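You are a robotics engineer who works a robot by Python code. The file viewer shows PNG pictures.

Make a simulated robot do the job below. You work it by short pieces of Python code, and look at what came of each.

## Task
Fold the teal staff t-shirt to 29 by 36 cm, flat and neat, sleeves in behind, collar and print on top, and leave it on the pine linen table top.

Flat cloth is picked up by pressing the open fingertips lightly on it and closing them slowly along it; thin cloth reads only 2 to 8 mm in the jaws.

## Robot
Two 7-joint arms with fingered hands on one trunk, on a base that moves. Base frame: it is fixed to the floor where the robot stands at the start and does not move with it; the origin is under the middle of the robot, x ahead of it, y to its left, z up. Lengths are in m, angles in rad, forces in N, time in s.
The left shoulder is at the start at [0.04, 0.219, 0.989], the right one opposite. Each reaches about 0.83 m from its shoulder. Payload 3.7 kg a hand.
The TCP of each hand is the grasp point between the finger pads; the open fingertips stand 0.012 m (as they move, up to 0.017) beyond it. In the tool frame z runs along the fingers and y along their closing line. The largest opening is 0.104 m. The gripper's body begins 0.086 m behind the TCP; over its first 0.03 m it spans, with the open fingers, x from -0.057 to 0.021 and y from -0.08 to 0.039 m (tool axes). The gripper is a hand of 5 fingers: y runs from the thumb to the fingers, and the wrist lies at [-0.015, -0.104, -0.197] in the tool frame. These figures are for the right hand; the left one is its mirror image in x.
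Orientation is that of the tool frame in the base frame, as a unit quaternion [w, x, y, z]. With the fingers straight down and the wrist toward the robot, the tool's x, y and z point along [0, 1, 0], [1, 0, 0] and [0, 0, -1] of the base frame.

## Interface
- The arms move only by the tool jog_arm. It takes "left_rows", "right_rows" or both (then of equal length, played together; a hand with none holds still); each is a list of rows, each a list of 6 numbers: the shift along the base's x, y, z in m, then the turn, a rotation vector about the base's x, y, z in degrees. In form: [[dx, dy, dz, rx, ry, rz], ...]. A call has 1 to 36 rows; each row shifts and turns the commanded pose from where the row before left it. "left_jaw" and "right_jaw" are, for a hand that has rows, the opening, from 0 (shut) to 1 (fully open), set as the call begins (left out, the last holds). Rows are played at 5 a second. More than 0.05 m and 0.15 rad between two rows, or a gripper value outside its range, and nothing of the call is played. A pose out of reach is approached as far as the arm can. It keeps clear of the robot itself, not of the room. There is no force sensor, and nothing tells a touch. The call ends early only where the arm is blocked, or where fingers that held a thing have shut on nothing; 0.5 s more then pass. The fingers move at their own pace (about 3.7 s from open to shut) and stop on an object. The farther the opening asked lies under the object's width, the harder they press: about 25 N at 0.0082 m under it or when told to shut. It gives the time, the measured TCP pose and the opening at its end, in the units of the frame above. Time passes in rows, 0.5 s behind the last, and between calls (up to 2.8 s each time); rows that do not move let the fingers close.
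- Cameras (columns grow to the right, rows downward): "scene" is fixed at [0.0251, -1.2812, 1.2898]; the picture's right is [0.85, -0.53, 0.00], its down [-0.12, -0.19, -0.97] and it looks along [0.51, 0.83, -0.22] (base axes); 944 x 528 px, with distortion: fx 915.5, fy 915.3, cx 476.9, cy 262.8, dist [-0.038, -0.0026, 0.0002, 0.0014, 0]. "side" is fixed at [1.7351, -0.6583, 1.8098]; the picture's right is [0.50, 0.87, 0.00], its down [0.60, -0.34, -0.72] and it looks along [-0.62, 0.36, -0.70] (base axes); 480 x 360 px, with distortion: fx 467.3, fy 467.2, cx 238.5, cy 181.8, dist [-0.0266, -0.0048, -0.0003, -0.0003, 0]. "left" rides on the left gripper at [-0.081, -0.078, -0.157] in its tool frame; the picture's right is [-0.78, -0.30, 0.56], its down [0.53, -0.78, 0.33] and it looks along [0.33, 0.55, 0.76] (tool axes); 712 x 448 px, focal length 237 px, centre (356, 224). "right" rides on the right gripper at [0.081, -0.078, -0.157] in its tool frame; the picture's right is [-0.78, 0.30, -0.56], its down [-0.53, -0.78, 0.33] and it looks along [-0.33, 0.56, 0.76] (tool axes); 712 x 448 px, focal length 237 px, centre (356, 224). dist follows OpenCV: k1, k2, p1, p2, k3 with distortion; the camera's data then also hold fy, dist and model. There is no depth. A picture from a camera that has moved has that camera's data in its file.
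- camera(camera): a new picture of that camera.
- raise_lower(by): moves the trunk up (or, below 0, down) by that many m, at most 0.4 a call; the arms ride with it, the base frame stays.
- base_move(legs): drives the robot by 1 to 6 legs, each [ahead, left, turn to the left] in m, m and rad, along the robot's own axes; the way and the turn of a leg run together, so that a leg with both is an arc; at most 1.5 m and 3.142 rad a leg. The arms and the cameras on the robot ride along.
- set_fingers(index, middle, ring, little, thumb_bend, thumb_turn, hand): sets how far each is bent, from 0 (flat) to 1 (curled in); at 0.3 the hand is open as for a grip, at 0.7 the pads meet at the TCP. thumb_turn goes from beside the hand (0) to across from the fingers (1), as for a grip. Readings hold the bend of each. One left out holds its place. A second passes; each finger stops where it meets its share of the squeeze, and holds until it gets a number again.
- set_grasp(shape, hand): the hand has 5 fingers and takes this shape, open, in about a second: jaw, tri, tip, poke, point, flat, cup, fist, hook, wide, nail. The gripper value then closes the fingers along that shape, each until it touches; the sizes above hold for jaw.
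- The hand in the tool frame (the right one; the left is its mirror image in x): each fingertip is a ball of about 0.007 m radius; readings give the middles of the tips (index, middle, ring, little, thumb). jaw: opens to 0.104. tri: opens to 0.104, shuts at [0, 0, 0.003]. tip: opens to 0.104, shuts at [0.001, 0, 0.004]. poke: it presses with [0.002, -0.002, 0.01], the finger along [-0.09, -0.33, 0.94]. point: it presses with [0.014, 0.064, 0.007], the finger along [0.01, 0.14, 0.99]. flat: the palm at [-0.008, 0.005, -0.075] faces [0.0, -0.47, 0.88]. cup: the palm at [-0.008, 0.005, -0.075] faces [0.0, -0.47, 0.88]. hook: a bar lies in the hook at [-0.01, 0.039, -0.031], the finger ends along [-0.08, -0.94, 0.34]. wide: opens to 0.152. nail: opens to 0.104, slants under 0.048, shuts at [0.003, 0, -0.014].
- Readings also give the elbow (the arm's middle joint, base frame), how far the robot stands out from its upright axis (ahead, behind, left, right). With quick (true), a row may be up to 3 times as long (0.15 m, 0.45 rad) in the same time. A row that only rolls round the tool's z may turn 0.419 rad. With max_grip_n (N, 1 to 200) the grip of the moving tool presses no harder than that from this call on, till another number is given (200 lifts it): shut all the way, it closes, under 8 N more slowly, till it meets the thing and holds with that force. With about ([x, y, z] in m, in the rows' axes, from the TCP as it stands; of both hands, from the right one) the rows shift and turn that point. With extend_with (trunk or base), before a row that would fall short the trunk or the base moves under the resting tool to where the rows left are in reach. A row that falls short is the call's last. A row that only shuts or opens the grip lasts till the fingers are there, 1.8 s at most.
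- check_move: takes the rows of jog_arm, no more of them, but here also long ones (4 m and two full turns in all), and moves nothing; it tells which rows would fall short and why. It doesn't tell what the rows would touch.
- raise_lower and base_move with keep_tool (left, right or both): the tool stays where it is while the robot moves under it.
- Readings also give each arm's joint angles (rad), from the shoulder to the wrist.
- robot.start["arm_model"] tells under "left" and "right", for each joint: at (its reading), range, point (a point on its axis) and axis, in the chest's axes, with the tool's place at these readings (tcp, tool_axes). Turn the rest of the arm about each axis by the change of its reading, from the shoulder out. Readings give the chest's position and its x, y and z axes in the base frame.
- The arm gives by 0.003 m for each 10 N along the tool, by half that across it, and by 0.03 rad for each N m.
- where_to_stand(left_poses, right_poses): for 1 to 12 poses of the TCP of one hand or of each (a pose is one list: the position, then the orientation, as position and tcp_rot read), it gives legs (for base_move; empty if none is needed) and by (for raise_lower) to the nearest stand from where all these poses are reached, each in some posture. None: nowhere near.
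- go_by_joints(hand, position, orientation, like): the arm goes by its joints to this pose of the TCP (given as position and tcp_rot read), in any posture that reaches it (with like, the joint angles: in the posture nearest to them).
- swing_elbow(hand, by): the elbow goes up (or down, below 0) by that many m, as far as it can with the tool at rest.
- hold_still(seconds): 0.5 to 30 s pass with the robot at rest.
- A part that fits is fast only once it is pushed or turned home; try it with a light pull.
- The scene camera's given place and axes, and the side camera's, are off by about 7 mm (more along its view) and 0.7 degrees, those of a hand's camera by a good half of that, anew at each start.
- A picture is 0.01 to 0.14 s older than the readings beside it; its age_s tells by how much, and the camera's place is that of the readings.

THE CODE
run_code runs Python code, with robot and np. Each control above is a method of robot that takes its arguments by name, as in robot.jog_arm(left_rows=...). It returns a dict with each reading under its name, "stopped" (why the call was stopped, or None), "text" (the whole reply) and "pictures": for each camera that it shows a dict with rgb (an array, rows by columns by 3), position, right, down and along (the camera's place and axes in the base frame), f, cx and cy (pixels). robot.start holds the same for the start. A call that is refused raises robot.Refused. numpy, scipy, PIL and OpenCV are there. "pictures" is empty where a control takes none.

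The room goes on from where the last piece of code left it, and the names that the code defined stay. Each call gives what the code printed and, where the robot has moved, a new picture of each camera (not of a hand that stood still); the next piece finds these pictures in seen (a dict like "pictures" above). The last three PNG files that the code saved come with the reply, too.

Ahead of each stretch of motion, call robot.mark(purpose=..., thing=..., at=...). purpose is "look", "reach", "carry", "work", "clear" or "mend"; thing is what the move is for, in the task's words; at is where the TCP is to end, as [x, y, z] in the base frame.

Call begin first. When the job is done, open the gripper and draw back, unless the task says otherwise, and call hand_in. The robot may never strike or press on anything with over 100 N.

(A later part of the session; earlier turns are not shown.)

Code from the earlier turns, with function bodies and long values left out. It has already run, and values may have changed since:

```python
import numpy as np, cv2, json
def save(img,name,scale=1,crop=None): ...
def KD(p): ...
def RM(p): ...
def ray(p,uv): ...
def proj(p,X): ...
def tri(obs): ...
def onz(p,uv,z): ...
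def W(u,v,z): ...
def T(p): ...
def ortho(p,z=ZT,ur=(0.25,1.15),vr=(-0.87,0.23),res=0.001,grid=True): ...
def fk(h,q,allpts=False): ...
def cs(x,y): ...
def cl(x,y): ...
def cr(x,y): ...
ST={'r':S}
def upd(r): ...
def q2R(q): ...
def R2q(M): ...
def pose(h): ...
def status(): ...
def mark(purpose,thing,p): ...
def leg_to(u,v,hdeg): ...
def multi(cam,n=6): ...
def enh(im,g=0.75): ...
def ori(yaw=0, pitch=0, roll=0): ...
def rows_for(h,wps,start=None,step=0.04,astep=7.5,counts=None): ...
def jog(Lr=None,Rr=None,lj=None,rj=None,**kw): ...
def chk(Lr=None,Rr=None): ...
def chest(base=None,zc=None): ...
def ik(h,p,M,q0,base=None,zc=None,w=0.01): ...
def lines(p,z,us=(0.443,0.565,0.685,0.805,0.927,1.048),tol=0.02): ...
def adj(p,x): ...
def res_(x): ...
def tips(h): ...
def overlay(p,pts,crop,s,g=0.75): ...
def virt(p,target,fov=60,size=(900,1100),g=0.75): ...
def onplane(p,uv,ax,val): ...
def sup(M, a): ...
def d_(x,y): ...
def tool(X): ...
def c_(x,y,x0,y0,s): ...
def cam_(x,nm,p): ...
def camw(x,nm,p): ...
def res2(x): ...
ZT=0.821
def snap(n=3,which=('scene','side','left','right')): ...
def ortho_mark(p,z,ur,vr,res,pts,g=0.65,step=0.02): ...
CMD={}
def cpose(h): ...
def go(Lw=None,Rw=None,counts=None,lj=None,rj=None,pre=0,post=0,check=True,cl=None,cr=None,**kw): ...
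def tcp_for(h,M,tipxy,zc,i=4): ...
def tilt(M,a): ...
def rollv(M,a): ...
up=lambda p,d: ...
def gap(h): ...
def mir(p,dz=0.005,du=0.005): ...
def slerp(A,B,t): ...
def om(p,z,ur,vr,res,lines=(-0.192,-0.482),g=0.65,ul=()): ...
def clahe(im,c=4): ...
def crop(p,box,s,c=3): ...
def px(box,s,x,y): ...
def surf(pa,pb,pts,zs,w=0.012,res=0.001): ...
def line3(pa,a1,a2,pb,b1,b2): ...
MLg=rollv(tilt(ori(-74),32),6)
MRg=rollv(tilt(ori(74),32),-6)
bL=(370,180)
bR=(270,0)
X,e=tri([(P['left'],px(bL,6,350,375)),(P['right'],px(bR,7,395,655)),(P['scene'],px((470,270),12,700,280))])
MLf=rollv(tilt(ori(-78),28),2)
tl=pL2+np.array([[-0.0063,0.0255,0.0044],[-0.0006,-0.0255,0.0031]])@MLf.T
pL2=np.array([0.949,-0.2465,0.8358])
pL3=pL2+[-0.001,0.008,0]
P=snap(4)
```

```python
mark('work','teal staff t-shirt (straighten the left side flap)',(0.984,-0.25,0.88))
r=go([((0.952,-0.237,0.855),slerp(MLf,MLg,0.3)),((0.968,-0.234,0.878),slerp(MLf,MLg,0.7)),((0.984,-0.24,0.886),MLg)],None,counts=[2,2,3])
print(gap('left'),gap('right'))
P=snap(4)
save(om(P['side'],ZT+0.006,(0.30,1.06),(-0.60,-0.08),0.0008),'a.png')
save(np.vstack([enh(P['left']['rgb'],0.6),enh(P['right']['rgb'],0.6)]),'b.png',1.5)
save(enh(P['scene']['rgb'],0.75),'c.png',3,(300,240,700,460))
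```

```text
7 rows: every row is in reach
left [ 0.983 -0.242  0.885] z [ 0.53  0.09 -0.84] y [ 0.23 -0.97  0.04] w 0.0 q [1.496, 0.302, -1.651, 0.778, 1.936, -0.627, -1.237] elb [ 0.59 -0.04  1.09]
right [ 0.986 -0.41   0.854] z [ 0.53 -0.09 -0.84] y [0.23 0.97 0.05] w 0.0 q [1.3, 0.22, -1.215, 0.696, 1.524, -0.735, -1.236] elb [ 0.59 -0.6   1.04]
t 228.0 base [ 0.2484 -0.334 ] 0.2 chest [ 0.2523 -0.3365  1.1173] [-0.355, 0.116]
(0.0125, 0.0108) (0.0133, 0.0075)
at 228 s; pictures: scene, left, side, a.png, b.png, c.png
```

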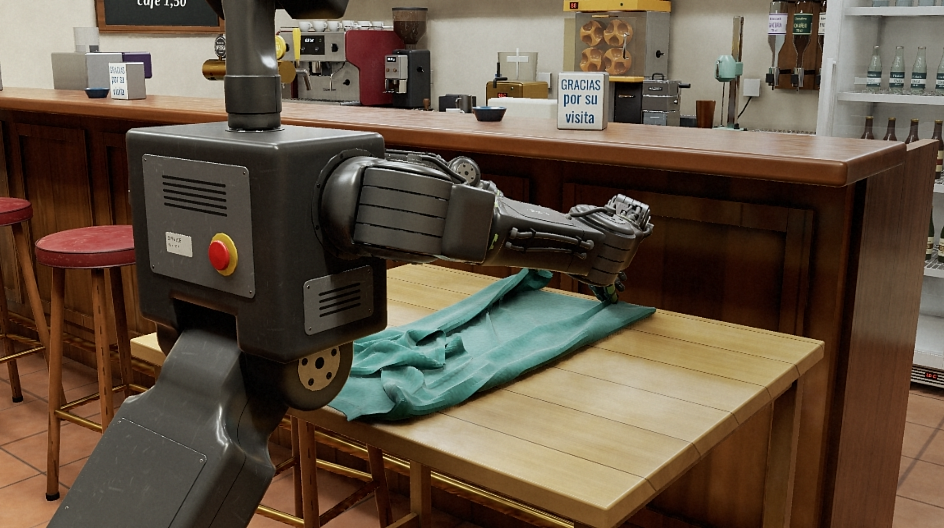

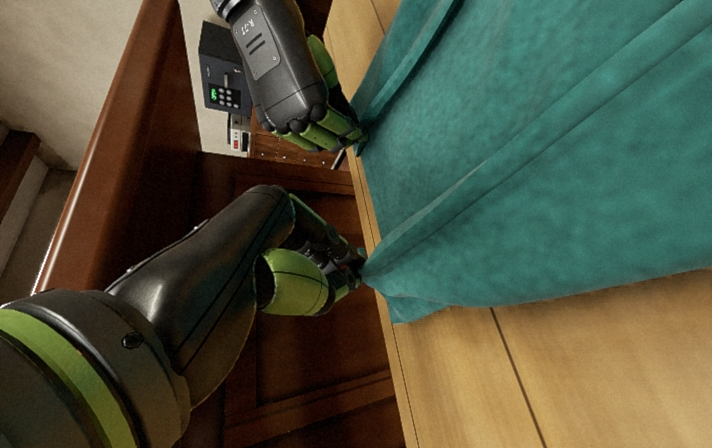

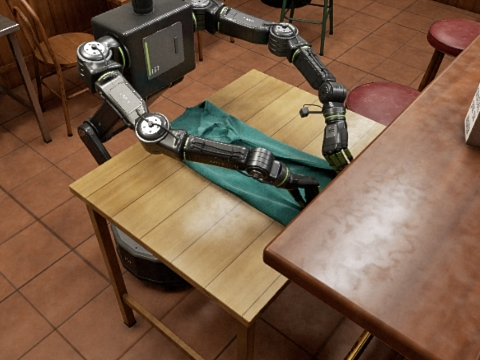

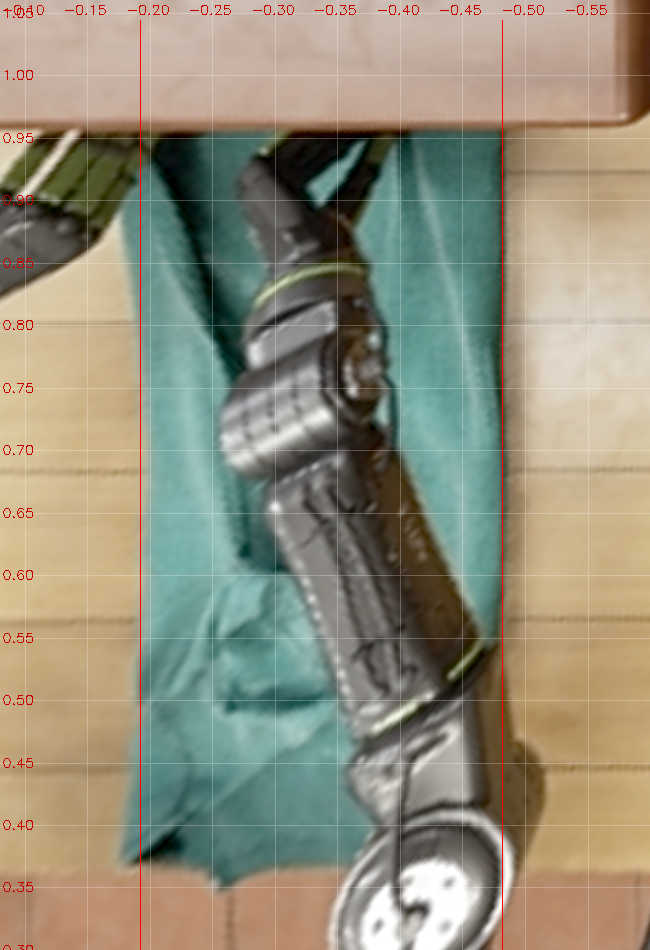

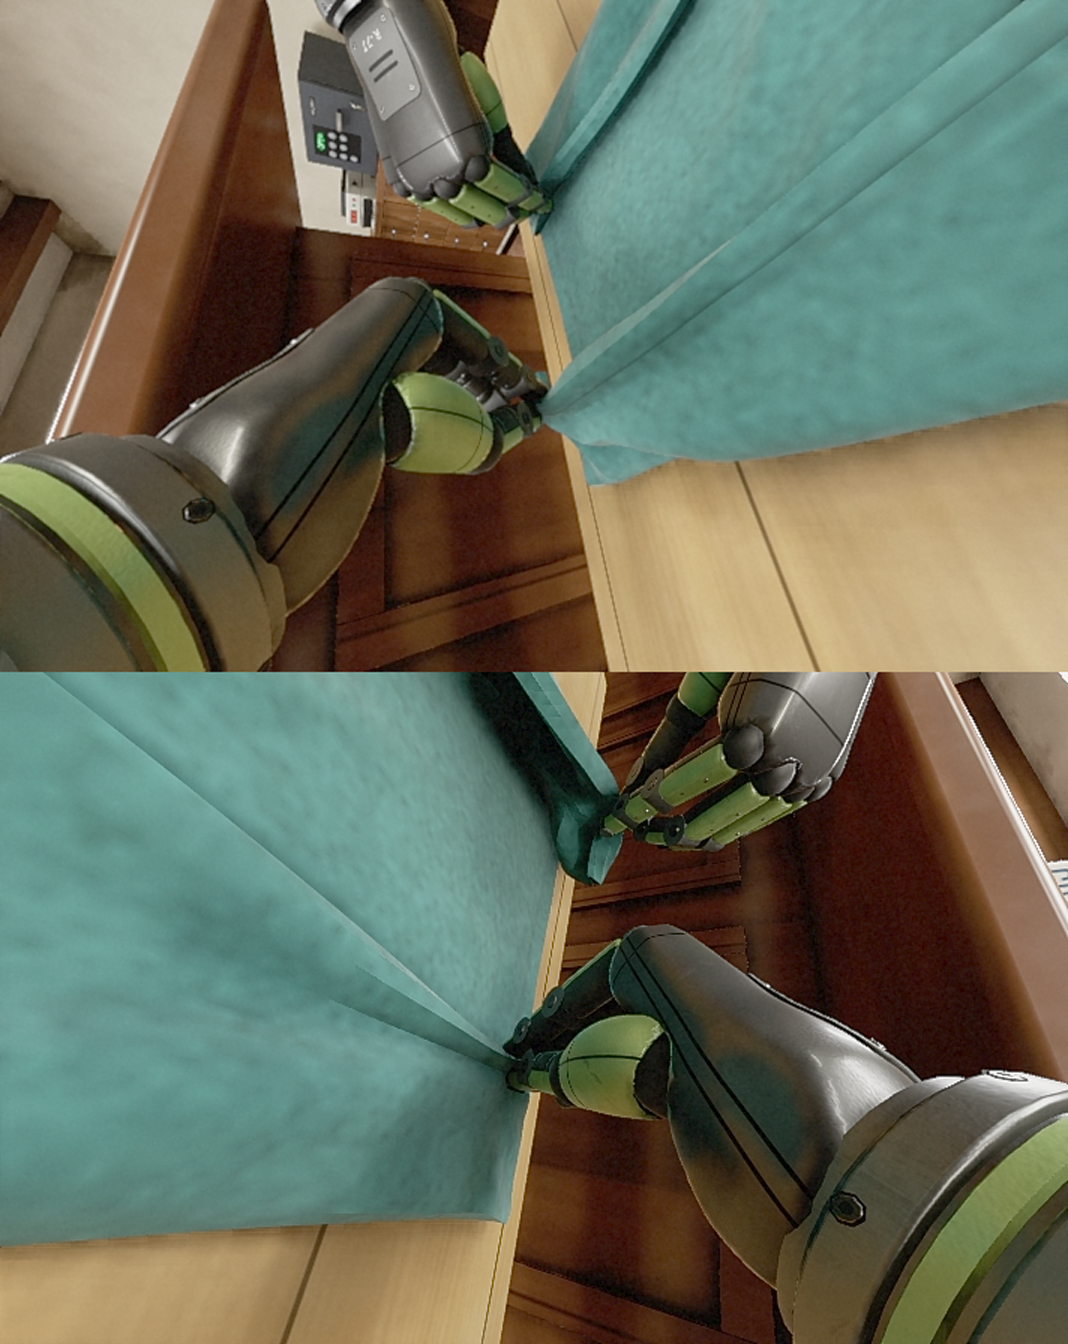

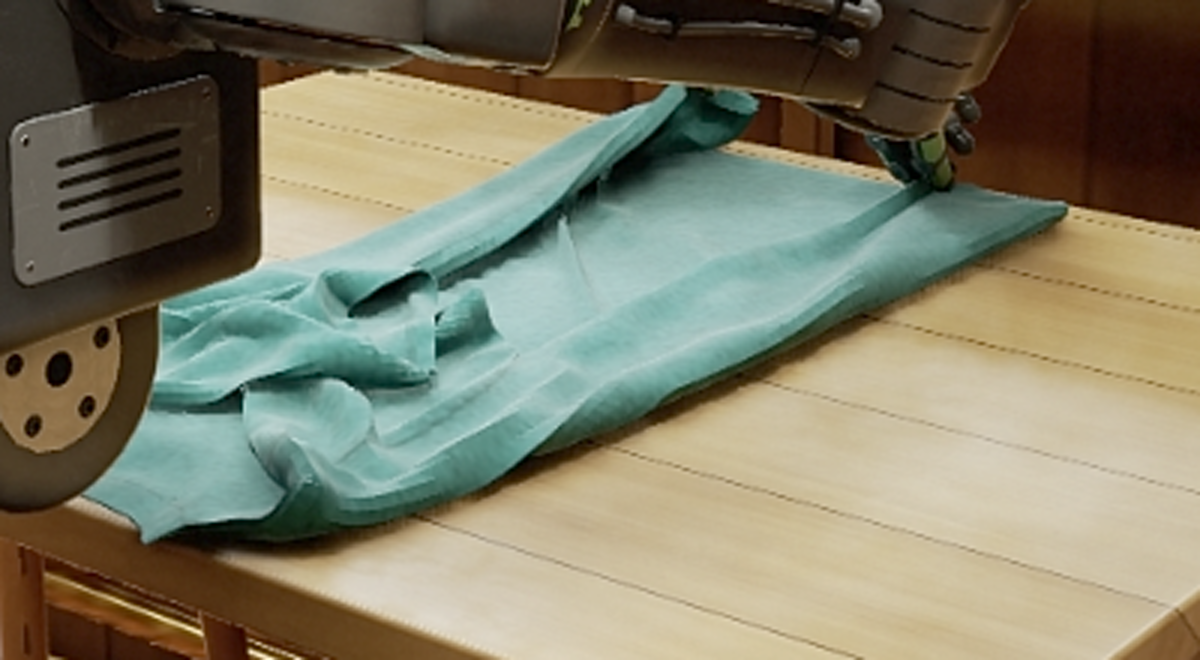

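```python
mark('work','teal staff t-shirt (lay the left side flap down)',(0.981,-0.251,0.848))
r=go([((0.983,-0.247,0.866),MLg),((0.981,-0.251,0.848),MLg)],None,counts=[2,2])
ML4=tilt(ori(-74),32);MR4=tilt(ori(74),32)
mark('clear','teal staff t-shirt (hem)',(0.92,-0.22,0.95))
r=go([((0.98,-0.26,0.847),ML4),((0.972,-0.258,0.872),ML4),((0.92,-0.225,0.95),tilt(ori(-60),27))],
     [((0.984,-0.402,0.854),MR4),((0.976,-0.405,0.879),MR4),((0.92,-0.445,0.955),tilt(ori(60),27))],counts=[5,2,3],lj=0.3,rj=0.3)
P=snap(4)
save(np.hstack([om(P['left'],ZT+0.008,(0.7,1.06),(-0.56,-0.12),0.0007),om(P['right'],ZT+0.008,(0.7,1.06),(-0.56,-0.12),0.0007)]),'a.png')
save(enh(P['scene']['rgb'],0.6),'b.png',3,(110,300,560,528))
save(enh(P['scene']['rgb'],0.75),'c.png',3,(300,240,700,460))
```

```text
4 rows: every row is in reach
left [ 0.98  -0.252  0.847] z [ 0.53  0.09 -0.84] y [ 0.23 -0.97  0.04] w 0.0 q [1.438, 0.269, -1.681, 0.747, 1.96, -0.557, -1.272] elb [ 0.6  -0.05  1.08]
right [ 0.986 -0.41   0.854] z [ 0.53 -0.09 -0.84] y [0.24 0.97 0.04] w 0.0 q [1.299, 0.218, -1.215, 0.695, 1.524, -0.733, -1.237] elb [ 0.59 -0.6   1.04]
t 229.7 base [ 0.2484 -0.334 ] 0.2 chest [ 0.2525 -0.3364  1.1184] [-0.355, 0.116]
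10 rows: every row is in reach
left [ 0.919 -0.226  0.95 ] z [ 0.45  0.   -0.89] y [ 0.45 -0.87  0.23] w 0.031 q [1.773, 0.578, -1.951, 1.34, 1.777, -0.391, -0.473] elb [0.56 0.04 1.17]
right [ 0.921 -0.445  0.953] z [ 0.45  0.   -0.89] y [0.44 0.87 0.22] w 0.0301 q [1.372, 0.59, -1.255, 1.33, 1.347, -0.768, -0.487] elb [ 0.56 -0.72  1.07]
t 232.9 base [ 0.2484 -0.334 ] 0.2 chest [ 0.2518 -0.3365  1.1203] [-0.355, 0.116]
at 233 s; pictures: scene, right, left, side, a.png, b.png, c.png
```

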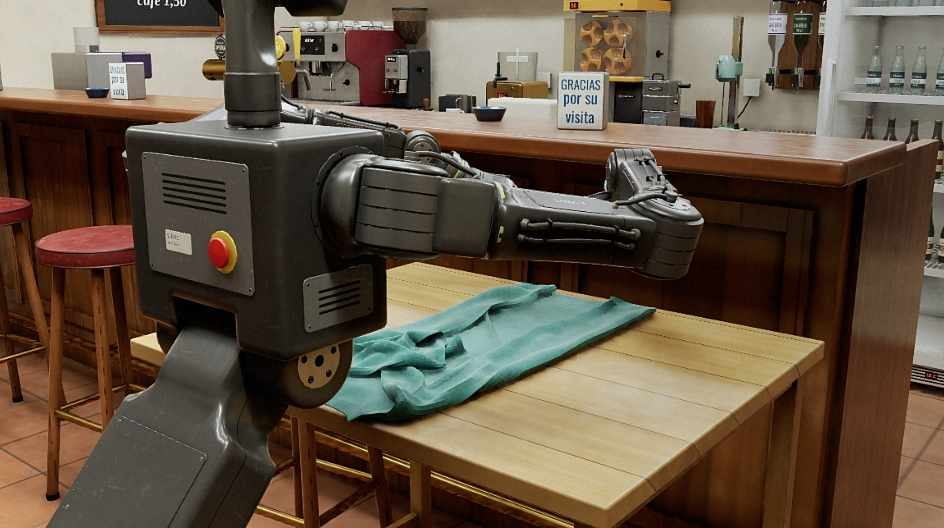

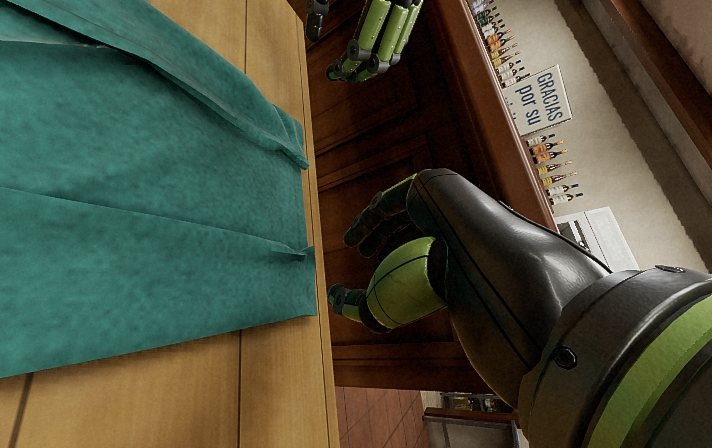

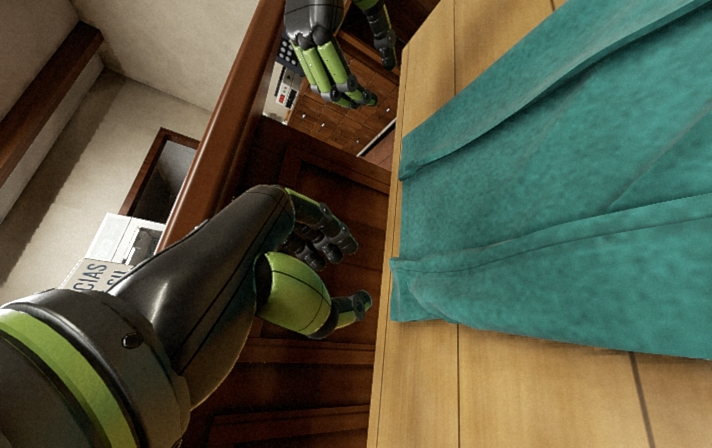

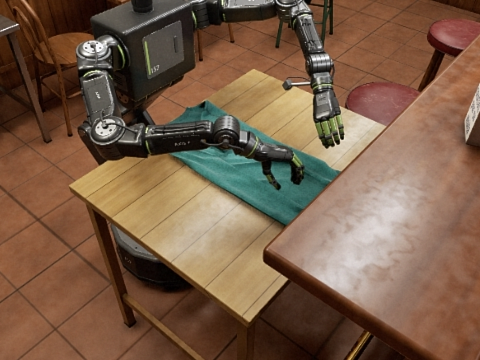

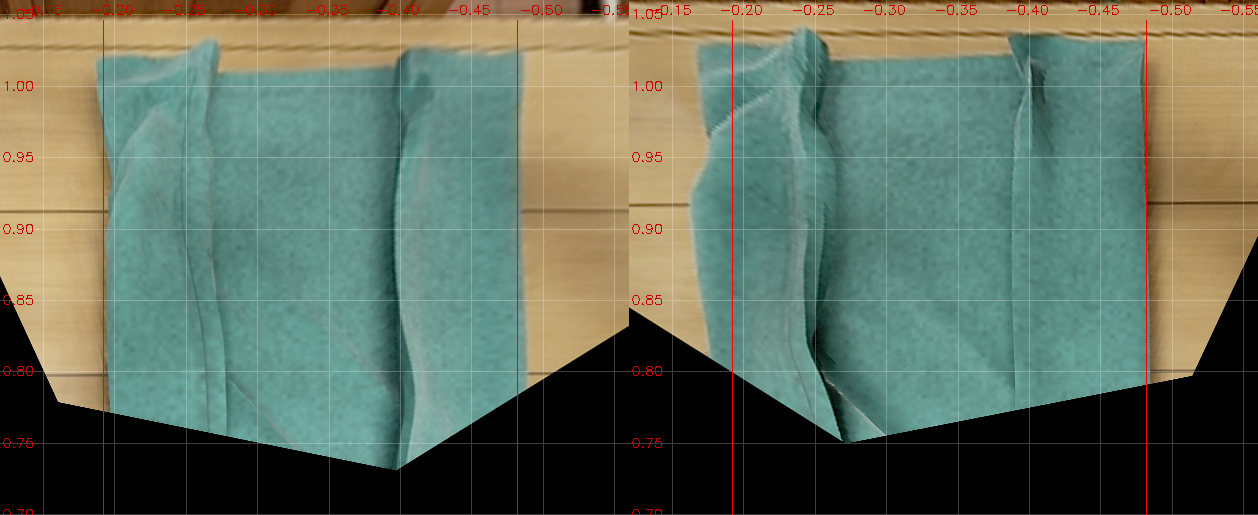

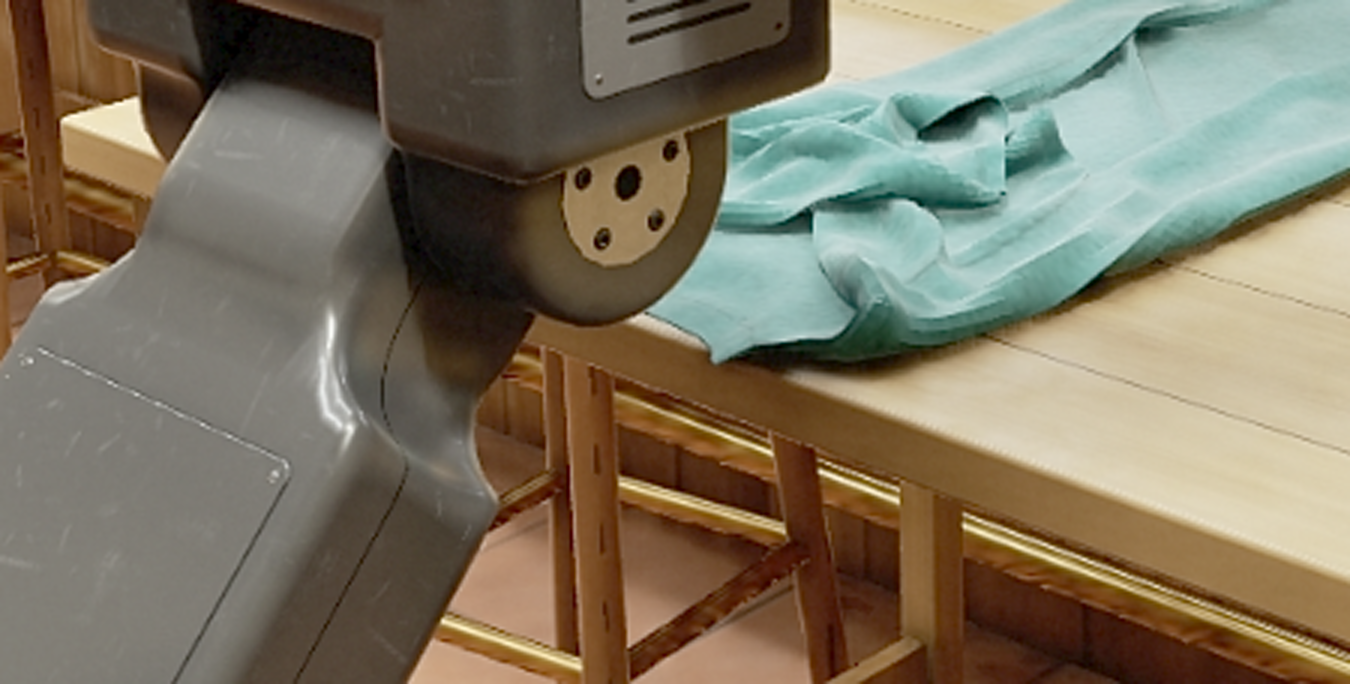

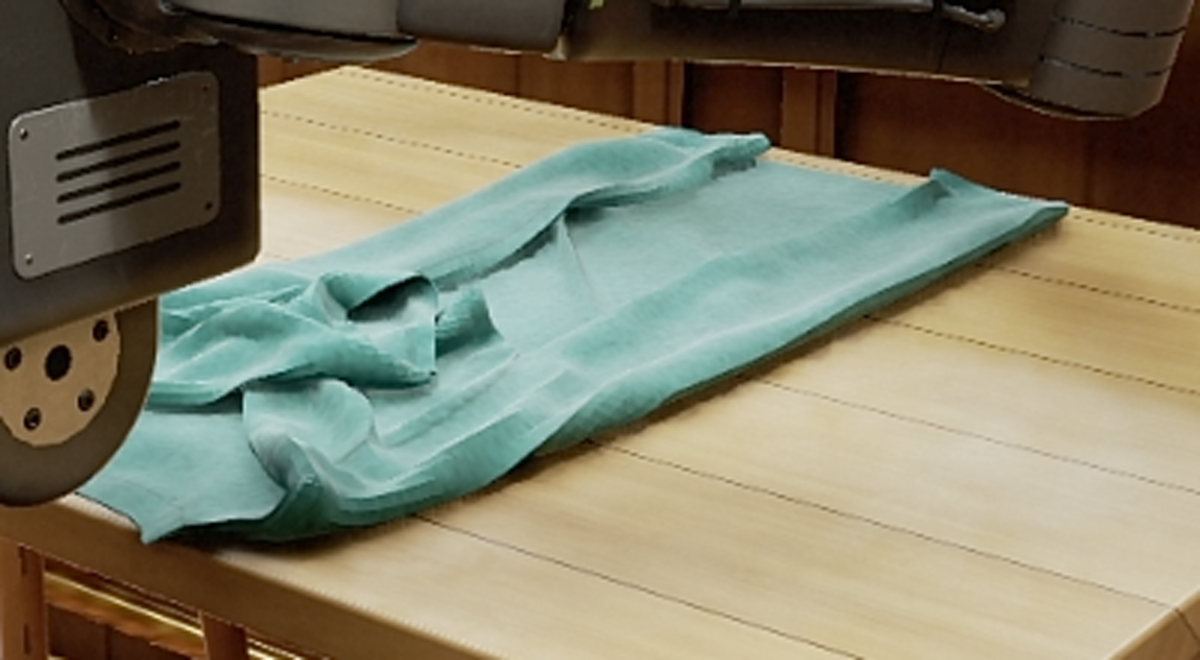

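```python
print(ST['r']['stands out'])
im=ortho(P['side'],0.0,(-1.2,0.6),(-1.3,0.6),0.002)
save(enh(im,0.7),'a.png')
save(enh(P['side']['rgb'],0.7),'b.png',4,(0,0,300,260))
def trace(h,seq,q,zc):
    s=1 if h=='left' else -1
    for bu,p,M in seq:
        q,e,el=ik(h,p,M,q,base=(bu,-0.334,0),zc=zc);print(h,bu,np.round(p,3),'err %.4f'%e,q.round(2),el.round(2))
for zc in (1.12,):
  for h,s,v in (('left',1,-0.21),('right',-1,-0.445)):
    B=-0.15
    seq=[(B,(0.52,v,0.95),ori(-60*s,20)),(B,(0.42,v,0.90),ori(-30*s,30)),(B,(0.37,v,0.81),ori(-12*s,35)),(B,(0.335,v,0.825),ori(-12*s,70)),(B,(0.18,v,0.85),ori(-12*s,70)),(B,(0.25,v,0.96),ori(-12*s,45)),(B,(0.36,v,1.0),ori(-12*s,15)),(B,(0.42,v,0.98),ori(-12*s,0)),(0.2,(0.70,v,0.96),ori(-12*s,-20)),(0.24,(0.79,v,0.855),ori(-12*s,-35))]
    trace(h,seq,ST['r'][h+'_joint angles'],zc)
```

```text
[0.72, 0.37, 0.45, 0.46]
left -0.15 [ 0.52 -0.21  0.95] err 0.0013 [ 1.51  0.54 -1.52  0.93  2.28 -0.83 -0.97] [0.17 0.03 1.1 ]
left -0.15 [ 0.42 -0.21  0.9 ] err 0.0025 [ 0.63  0.68 -0.64  1.89  0.67 -0.8   0.29] [0.05 0.08 0.93]
left -0.15 [ 0.37 -0.21  0.81] err 0.0008 [ 0.11  0.36 -0.43  2.02 -0.1  -0.77  0.49] [-0.06 -0.01  0.82]
left -0.15 [ 0.335 -0.21   0.825] err 0.0009 [-0.24  0.05 -0.15  1.84 -0.18  0.27  0.19] [-0.17 -0.1   0.81]
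left -0.15 [ 0.18 -0.21  0.85] err 0.0003 [-0.77  0.05 -0.16  2.2  -0.2   0.44  0.13] [-0.32 -0.1   0.88]
left -0.15 [ 0.25 -0.21  0.96] err 0.0465 [-0.15  0.06 -0.24  2.49 -0.03 -0.86  0.05] [-0.14 -0.1   0.8 ]
left -0.15 [ 0.36 -0.21  1.  ] err 0.0009 [ 0.7  -0.03 -0.16  2.13  0.11 -1.91  0.06] [ 0.11 -0.13  0.89]
left -0.15 [ 0.42 -0.21  0.98] err 0.0003 [ 0.91 -0.04 -0.15  1.67  0.13 -1.92  0.03] [ 0.15 -0.13  0.94]
left 0.2 [ 0.7  -0.21  0.96] err 0.0012 [ 1.14  0.38 -0.72  1.64  0.91 -1.99  0.61] [ 0.52 -0.01  1.01]
left 0.24 [ 0.79  -0.21   0.855] err 0.0008 [ 1.16  0.22 -0.84  1.04  0.86 -1.82  0.36] [ 0.57 -0.06  1.01]
right -0.15 [ 0.52  -0.445  0.95 ] err 0.0010 [ 1.29  0.46 -1.    0.94  1.78 -1.01 -0.83] [ 0.17 -0.68  1.05]
right -0.15 [ 0.42  -0.445  0.9  ] err 0.0017 [ 0.51  0.47 -0.42  1.89  0.63 -0.95  0.08] [ 0.05 -0.69  0.88]
right -0.15 [ 0.37  -0.445  0.81 ] err 0.0007 [ 0.04  0.16 -0.29  2.01 -0.03 -0.76  0.21] [-0.08 -0.6   0.81]
right -0.15 [ 0.335 -0.445  0.825] err 0.0008 [-0.24  0.04 -0.19  1.83 -0.08  0.27  0.07] [-0.17 -0.56  0.81]
right -0.15 [ 0.18  -0.445  0.85 ] err 0.0003 [-0.76  0.06 -0.21  2.19 -0.11  0.43  0.  ] [-0.31 -0.57  0.88]
right -0.15 [ 0.25  -0.445  0.96 ] err 0.0439 [-0.18 -0.06 -0.25  2.49 -0.06 -0.87 -0.06] [-0.15 -0.53  0.81]
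right -0.15 [ 0.36  -0.445  1.   ] err 0.0009 [ 0.69 -0.15 -0.12  2.12 -0.01 -1.91 -0.05] [ 0.1  -0.5   0.89]
right -0.15 [ 0.42  -0.445  0.98 ] err 0.0003 [ 0.9  -0.15 -0.08  1.66  0.   -1.93 -0.05] [ 0.15 -0.5   0.94]
right 0.2 [ 0.7   -0.445  0.96 ] err 0.0014 [ 1.15  0.35 -0.73  1.63  0.9  -1.99  0.63] [ 0.52 -0.65  1.01]
right 0.24 [ 0.79  -0.445  0.855] err 0.0008 [ 1.16  0.19 -0.84  1.03  0.86 -1.81  0.37] [ 0.57 -0.6   1.01]
at 233 s; pictures: a.png, b.png
```

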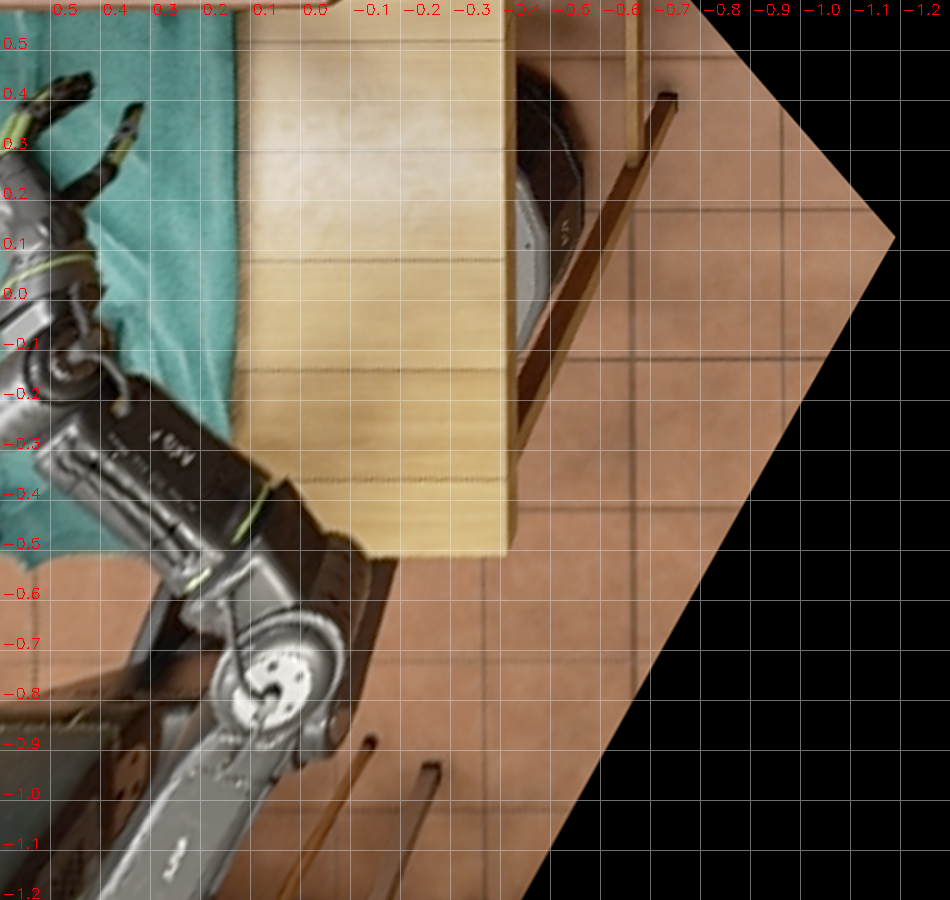

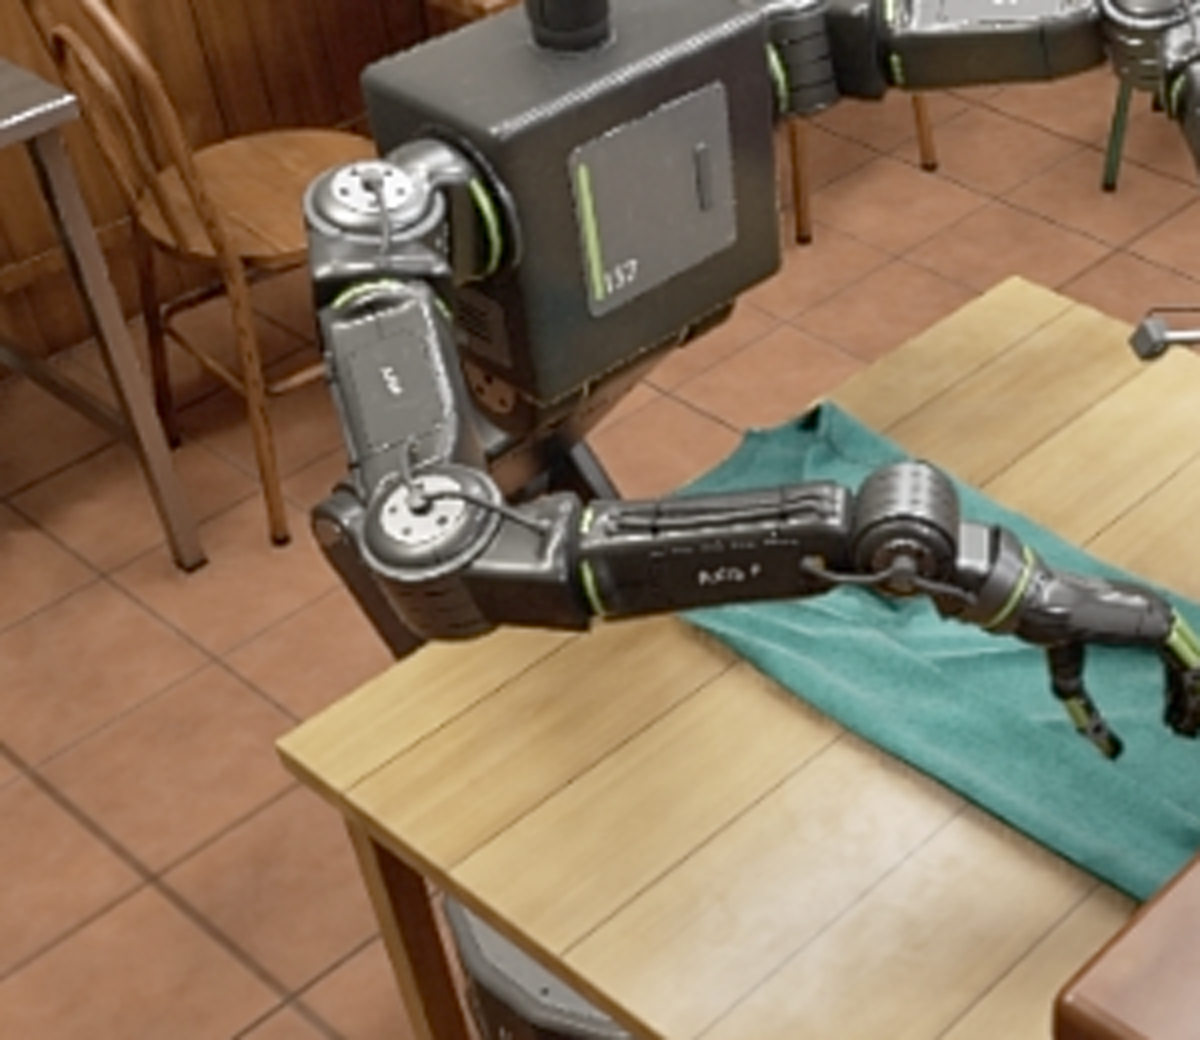

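```python
mark('reach','teal staff t-shirt (shoulder corners)',(0.48,-0.225,1.05))
r=upd(robot.raise_lower(by=0.098));CMD.clear()
r=upd(robot.base_move(legs=[leg_to(-0.19,-0.330,0)]));CMD.clear();status()
P=snap(4)
save(np.hstack([om(P['side'],ZT+0.008,(0.30,1.06),(-0.56,-0.12),0.0008),om(P['left'],ZT+0.012,(0.30,1.06),(-0.56,-0.12),0.0008),om(P['right'],ZT+0.012,(0.30,1.06),(-0.56,-0.12),0.0008)]),'a.png')
save(enh(P['scene']['rgb'],0.75),'c.png',3,(230,240,700,460))
```

```text
left [ 0.476 -0.225  1.049] z [ 0.46 -0.   -0.89] y [ 0.44 -0.87  0.23] w 0.031 q [1.789, 0.576, -1.967, 1.346, 1.787, -0.386, -0.473] elb [0.12 0.04 1.27]
right [ 0.479 -0.444  1.051] z [ 0.45 -0.   -0.89] y [0.45 0.87 0.22] w 0.0301 q [1.389, 0.597, -1.281, 1.335, 1.36, -0.759, -0.478] elb [ 0.12 -0.71  1.17]
t 238.0 base [-0.1954 -0.334 ] 0.1 chest [-0.19   -0.3333  1.216 ] [-0.453, 0.018]
at 238 s; pictures: scene, right, left, side, a.png, c.png
```

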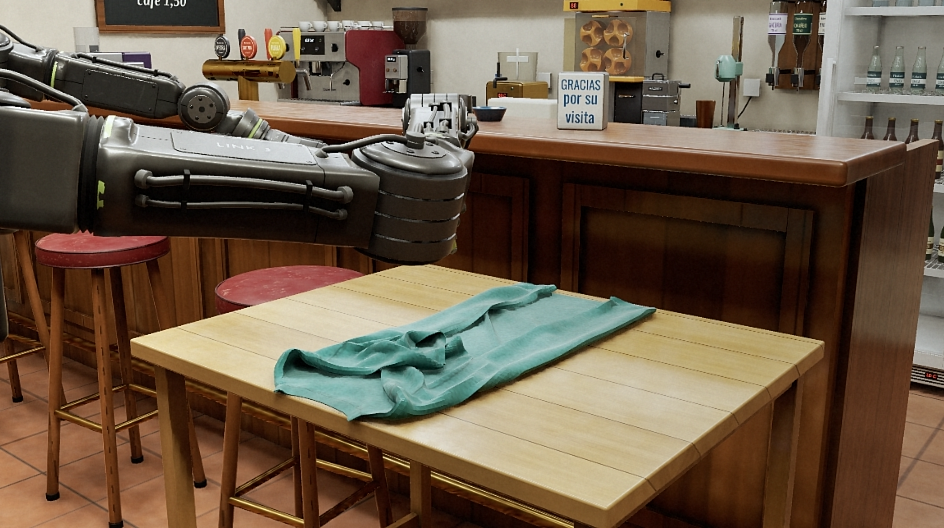

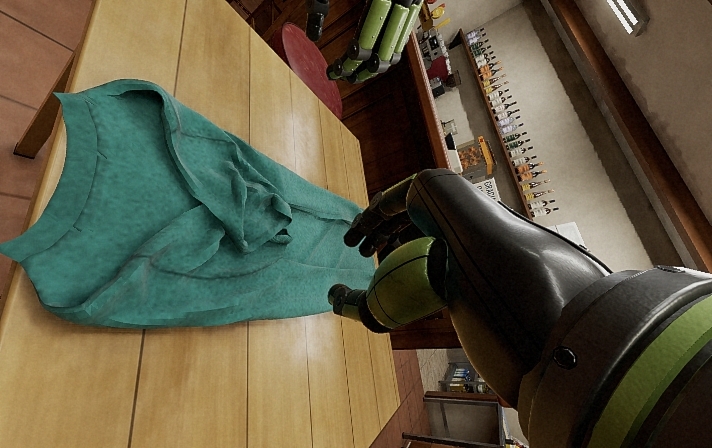

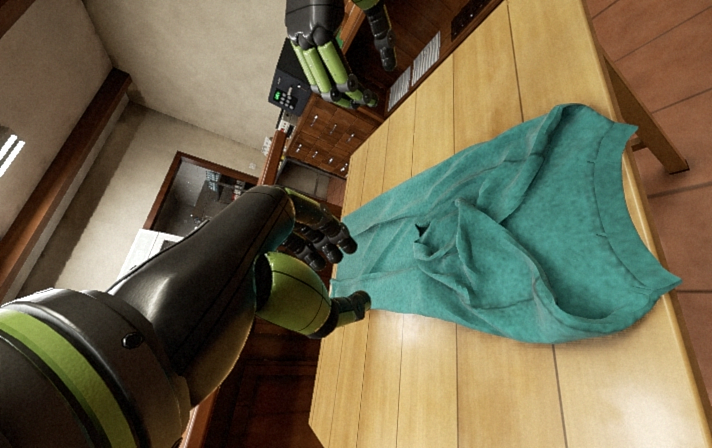

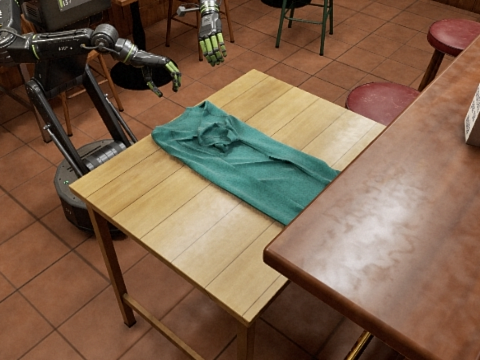

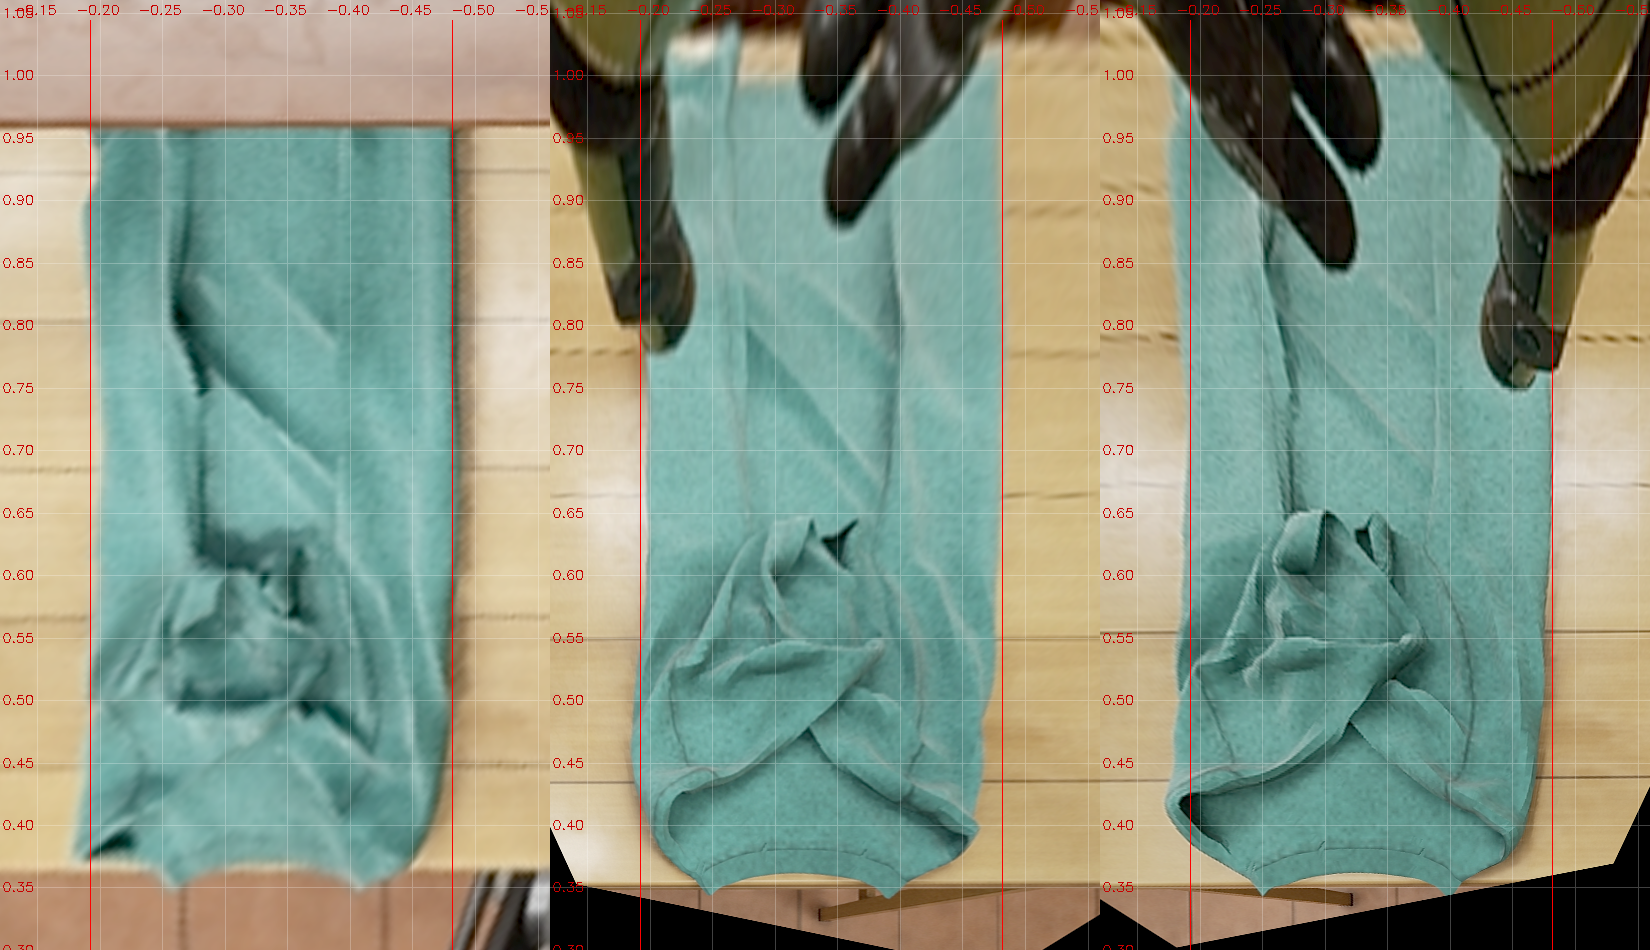

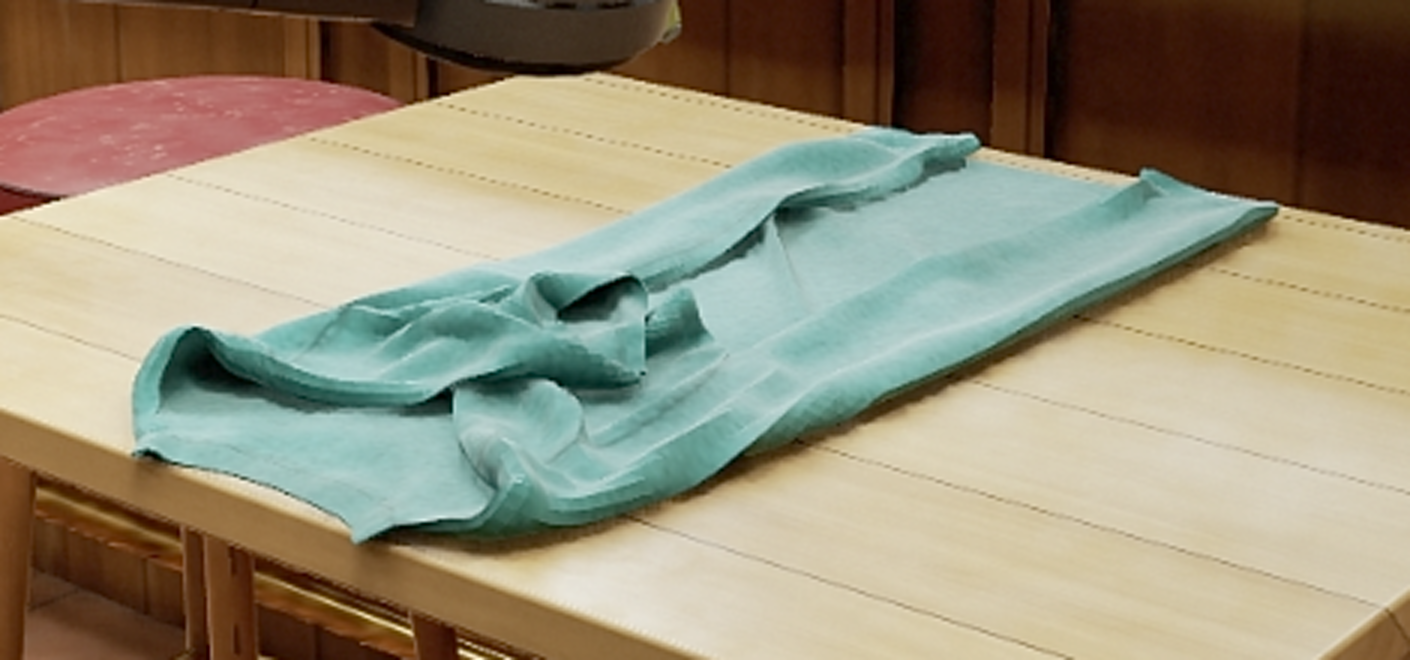

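```python
YW=10
def both(seq,vl=-0.213,vr=-0.447,dz=0.005):
    return [((u,vl,z),ori(-YW,p)) for u,z,p in seq],[((u,vr,z+dz),ori(YW,p)) for u,z,p in seq]
Lw,Rw=both([(0.379,0.88,25),(0.379,0.82,25),(0.36,0.80,55),(0.347,0.795,80),(0.343,0.828,80),(0.18,0.85,72),(0.21,0.925,50),(0.27,0.977,25)])
Lw=[((0.43,-0.215,0.97),ori(-35,24))]+Lw;Rw=[((0.43,-0.447,0.975),ori(35,24))]+Rw
c=[4,4,1,2,2,1,3,3,3]
lw=rows_for('left',Lw,start=cpose('left'),counts=c);rw=rows_for('right',Rw,start=cpose('right'),counts=c)
rr=robot.check_move(left_rows=lw,right_rows=rw);print(rr['text'])
```

```text
every row is in reach
left fingertips at the last pose, as now bent (base frame): [[0.351, -0.109, 0.982], [0.348, -0.092, 0.982], [0.343, -0.076, 0.985], [0.338, -0.061, 0.998], [0.307, -0.11, 0.963]]
right fingertips at the last pose, as now bent (base frame): [[0.424, -0.31, 0.987], [0.432, -0.326, 0.987], [0.44, -0.341, 0.991], [0.444, -0.354, 1.003], [0.39, -0.337, 0.968]]
at 238 s; pictures: scene, side
```

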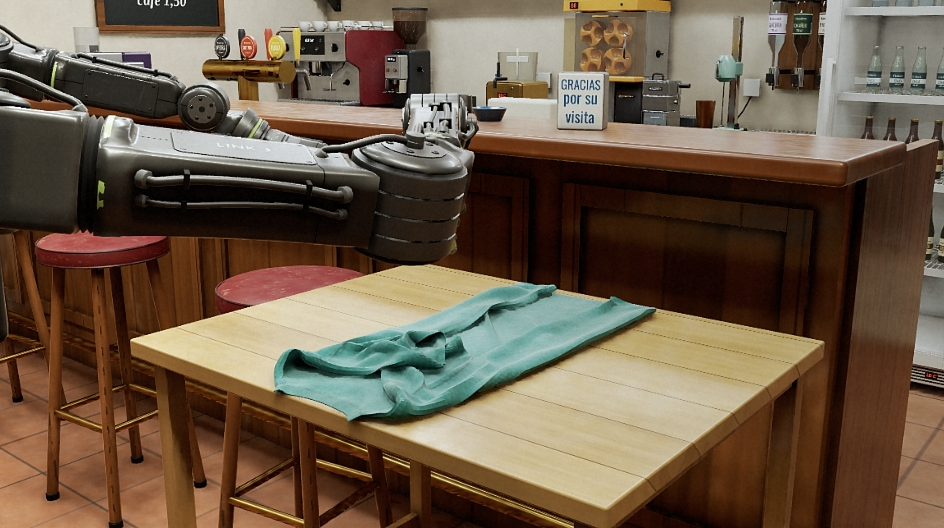

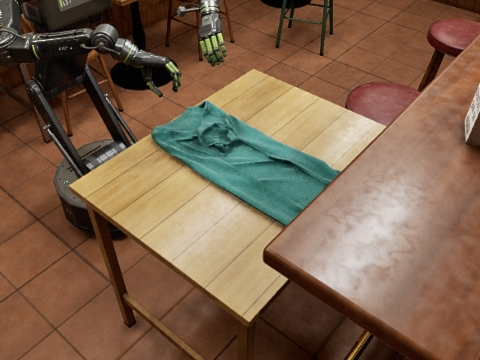

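```python
OL=lambda p: tilt(ori(-YW),p)
OR=lambda p: tilt(ori(YW),p)
def both(seq,vl=-0.213,vr=-0.447,dz=0.005):
    return [((u,vl,z),OL(p)) for u,z,p in seq],[((u,vr,z+dz),OR(p)) for u,z,p in seq]
Lw,Rw=both([(0.379,0.88,25),(0.379,0.82,25),(0.36,0.80,55),(0.347,0.795,80),(0.343,0.828,80),(0.18,0.85,72),(0.21,0.925,50),(0.27,0.977,25),(0.31,0.93,-10),(0.345,0.865,-40)])
Lw=[((0.43,-0.215,0.97),tilt(ori(-35),26))]+Lw;Rw=[((0.43,-0.447,0.975),tilt(ori(35),26))]+Rw
c=[4,4,1,2,2,1,3,3,3,4,4]
ok=chk(rows_for('left',Lw,start=cpose('left'),counts=c),rows_for('right',Rw,start=cpose('right'),counts=c))
mark('reach','teal staff t-shirt (shoulder corners)',(0.379,-0.213,0.82))
r=go(Lw[:2],Rw[:2],counts=[4,5],lj=0.7,rj=0.7)
P=snap(4)
save(np.vstack([enh(P['left']['rgb'],0.65),enh(P['right']['rgb'],0.65)]),'b.png',1.6)
save(enh(P['scene']['rgb'],0.75),'c.png',4,(200,270,500,460))
```

```text
31 rows: every row is in reach
9 rows: every row is in reach
left [ 0.38  -0.213  0.879] z [ 0.42 -0.   -0.91] y [ 0.89 -0.18  0.41] w 0.074 q [1.056, 0.686, -1.562, 1.784, -0.014, -0.988, 1.429] elb [0.07 0.07 1.09]
right [ 0.379 -0.447  0.885] z [ 0.43  0.   -0.9 ] y [0.89 0.18 0.42] w 0.0733 q [0.695, 0.6, -1.07, 1.798, -0.044, -1.005, 1.04] elb [ 0.03 -0.72  1.01]
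t 240.9 base [-0.1954 -0.334 ] 0.1 chest [-0.1907 -0.3332  1.2158] [-0.453, 0.018]
at 241 s; pictures: scene, right, left, side, b.png, c.png
```

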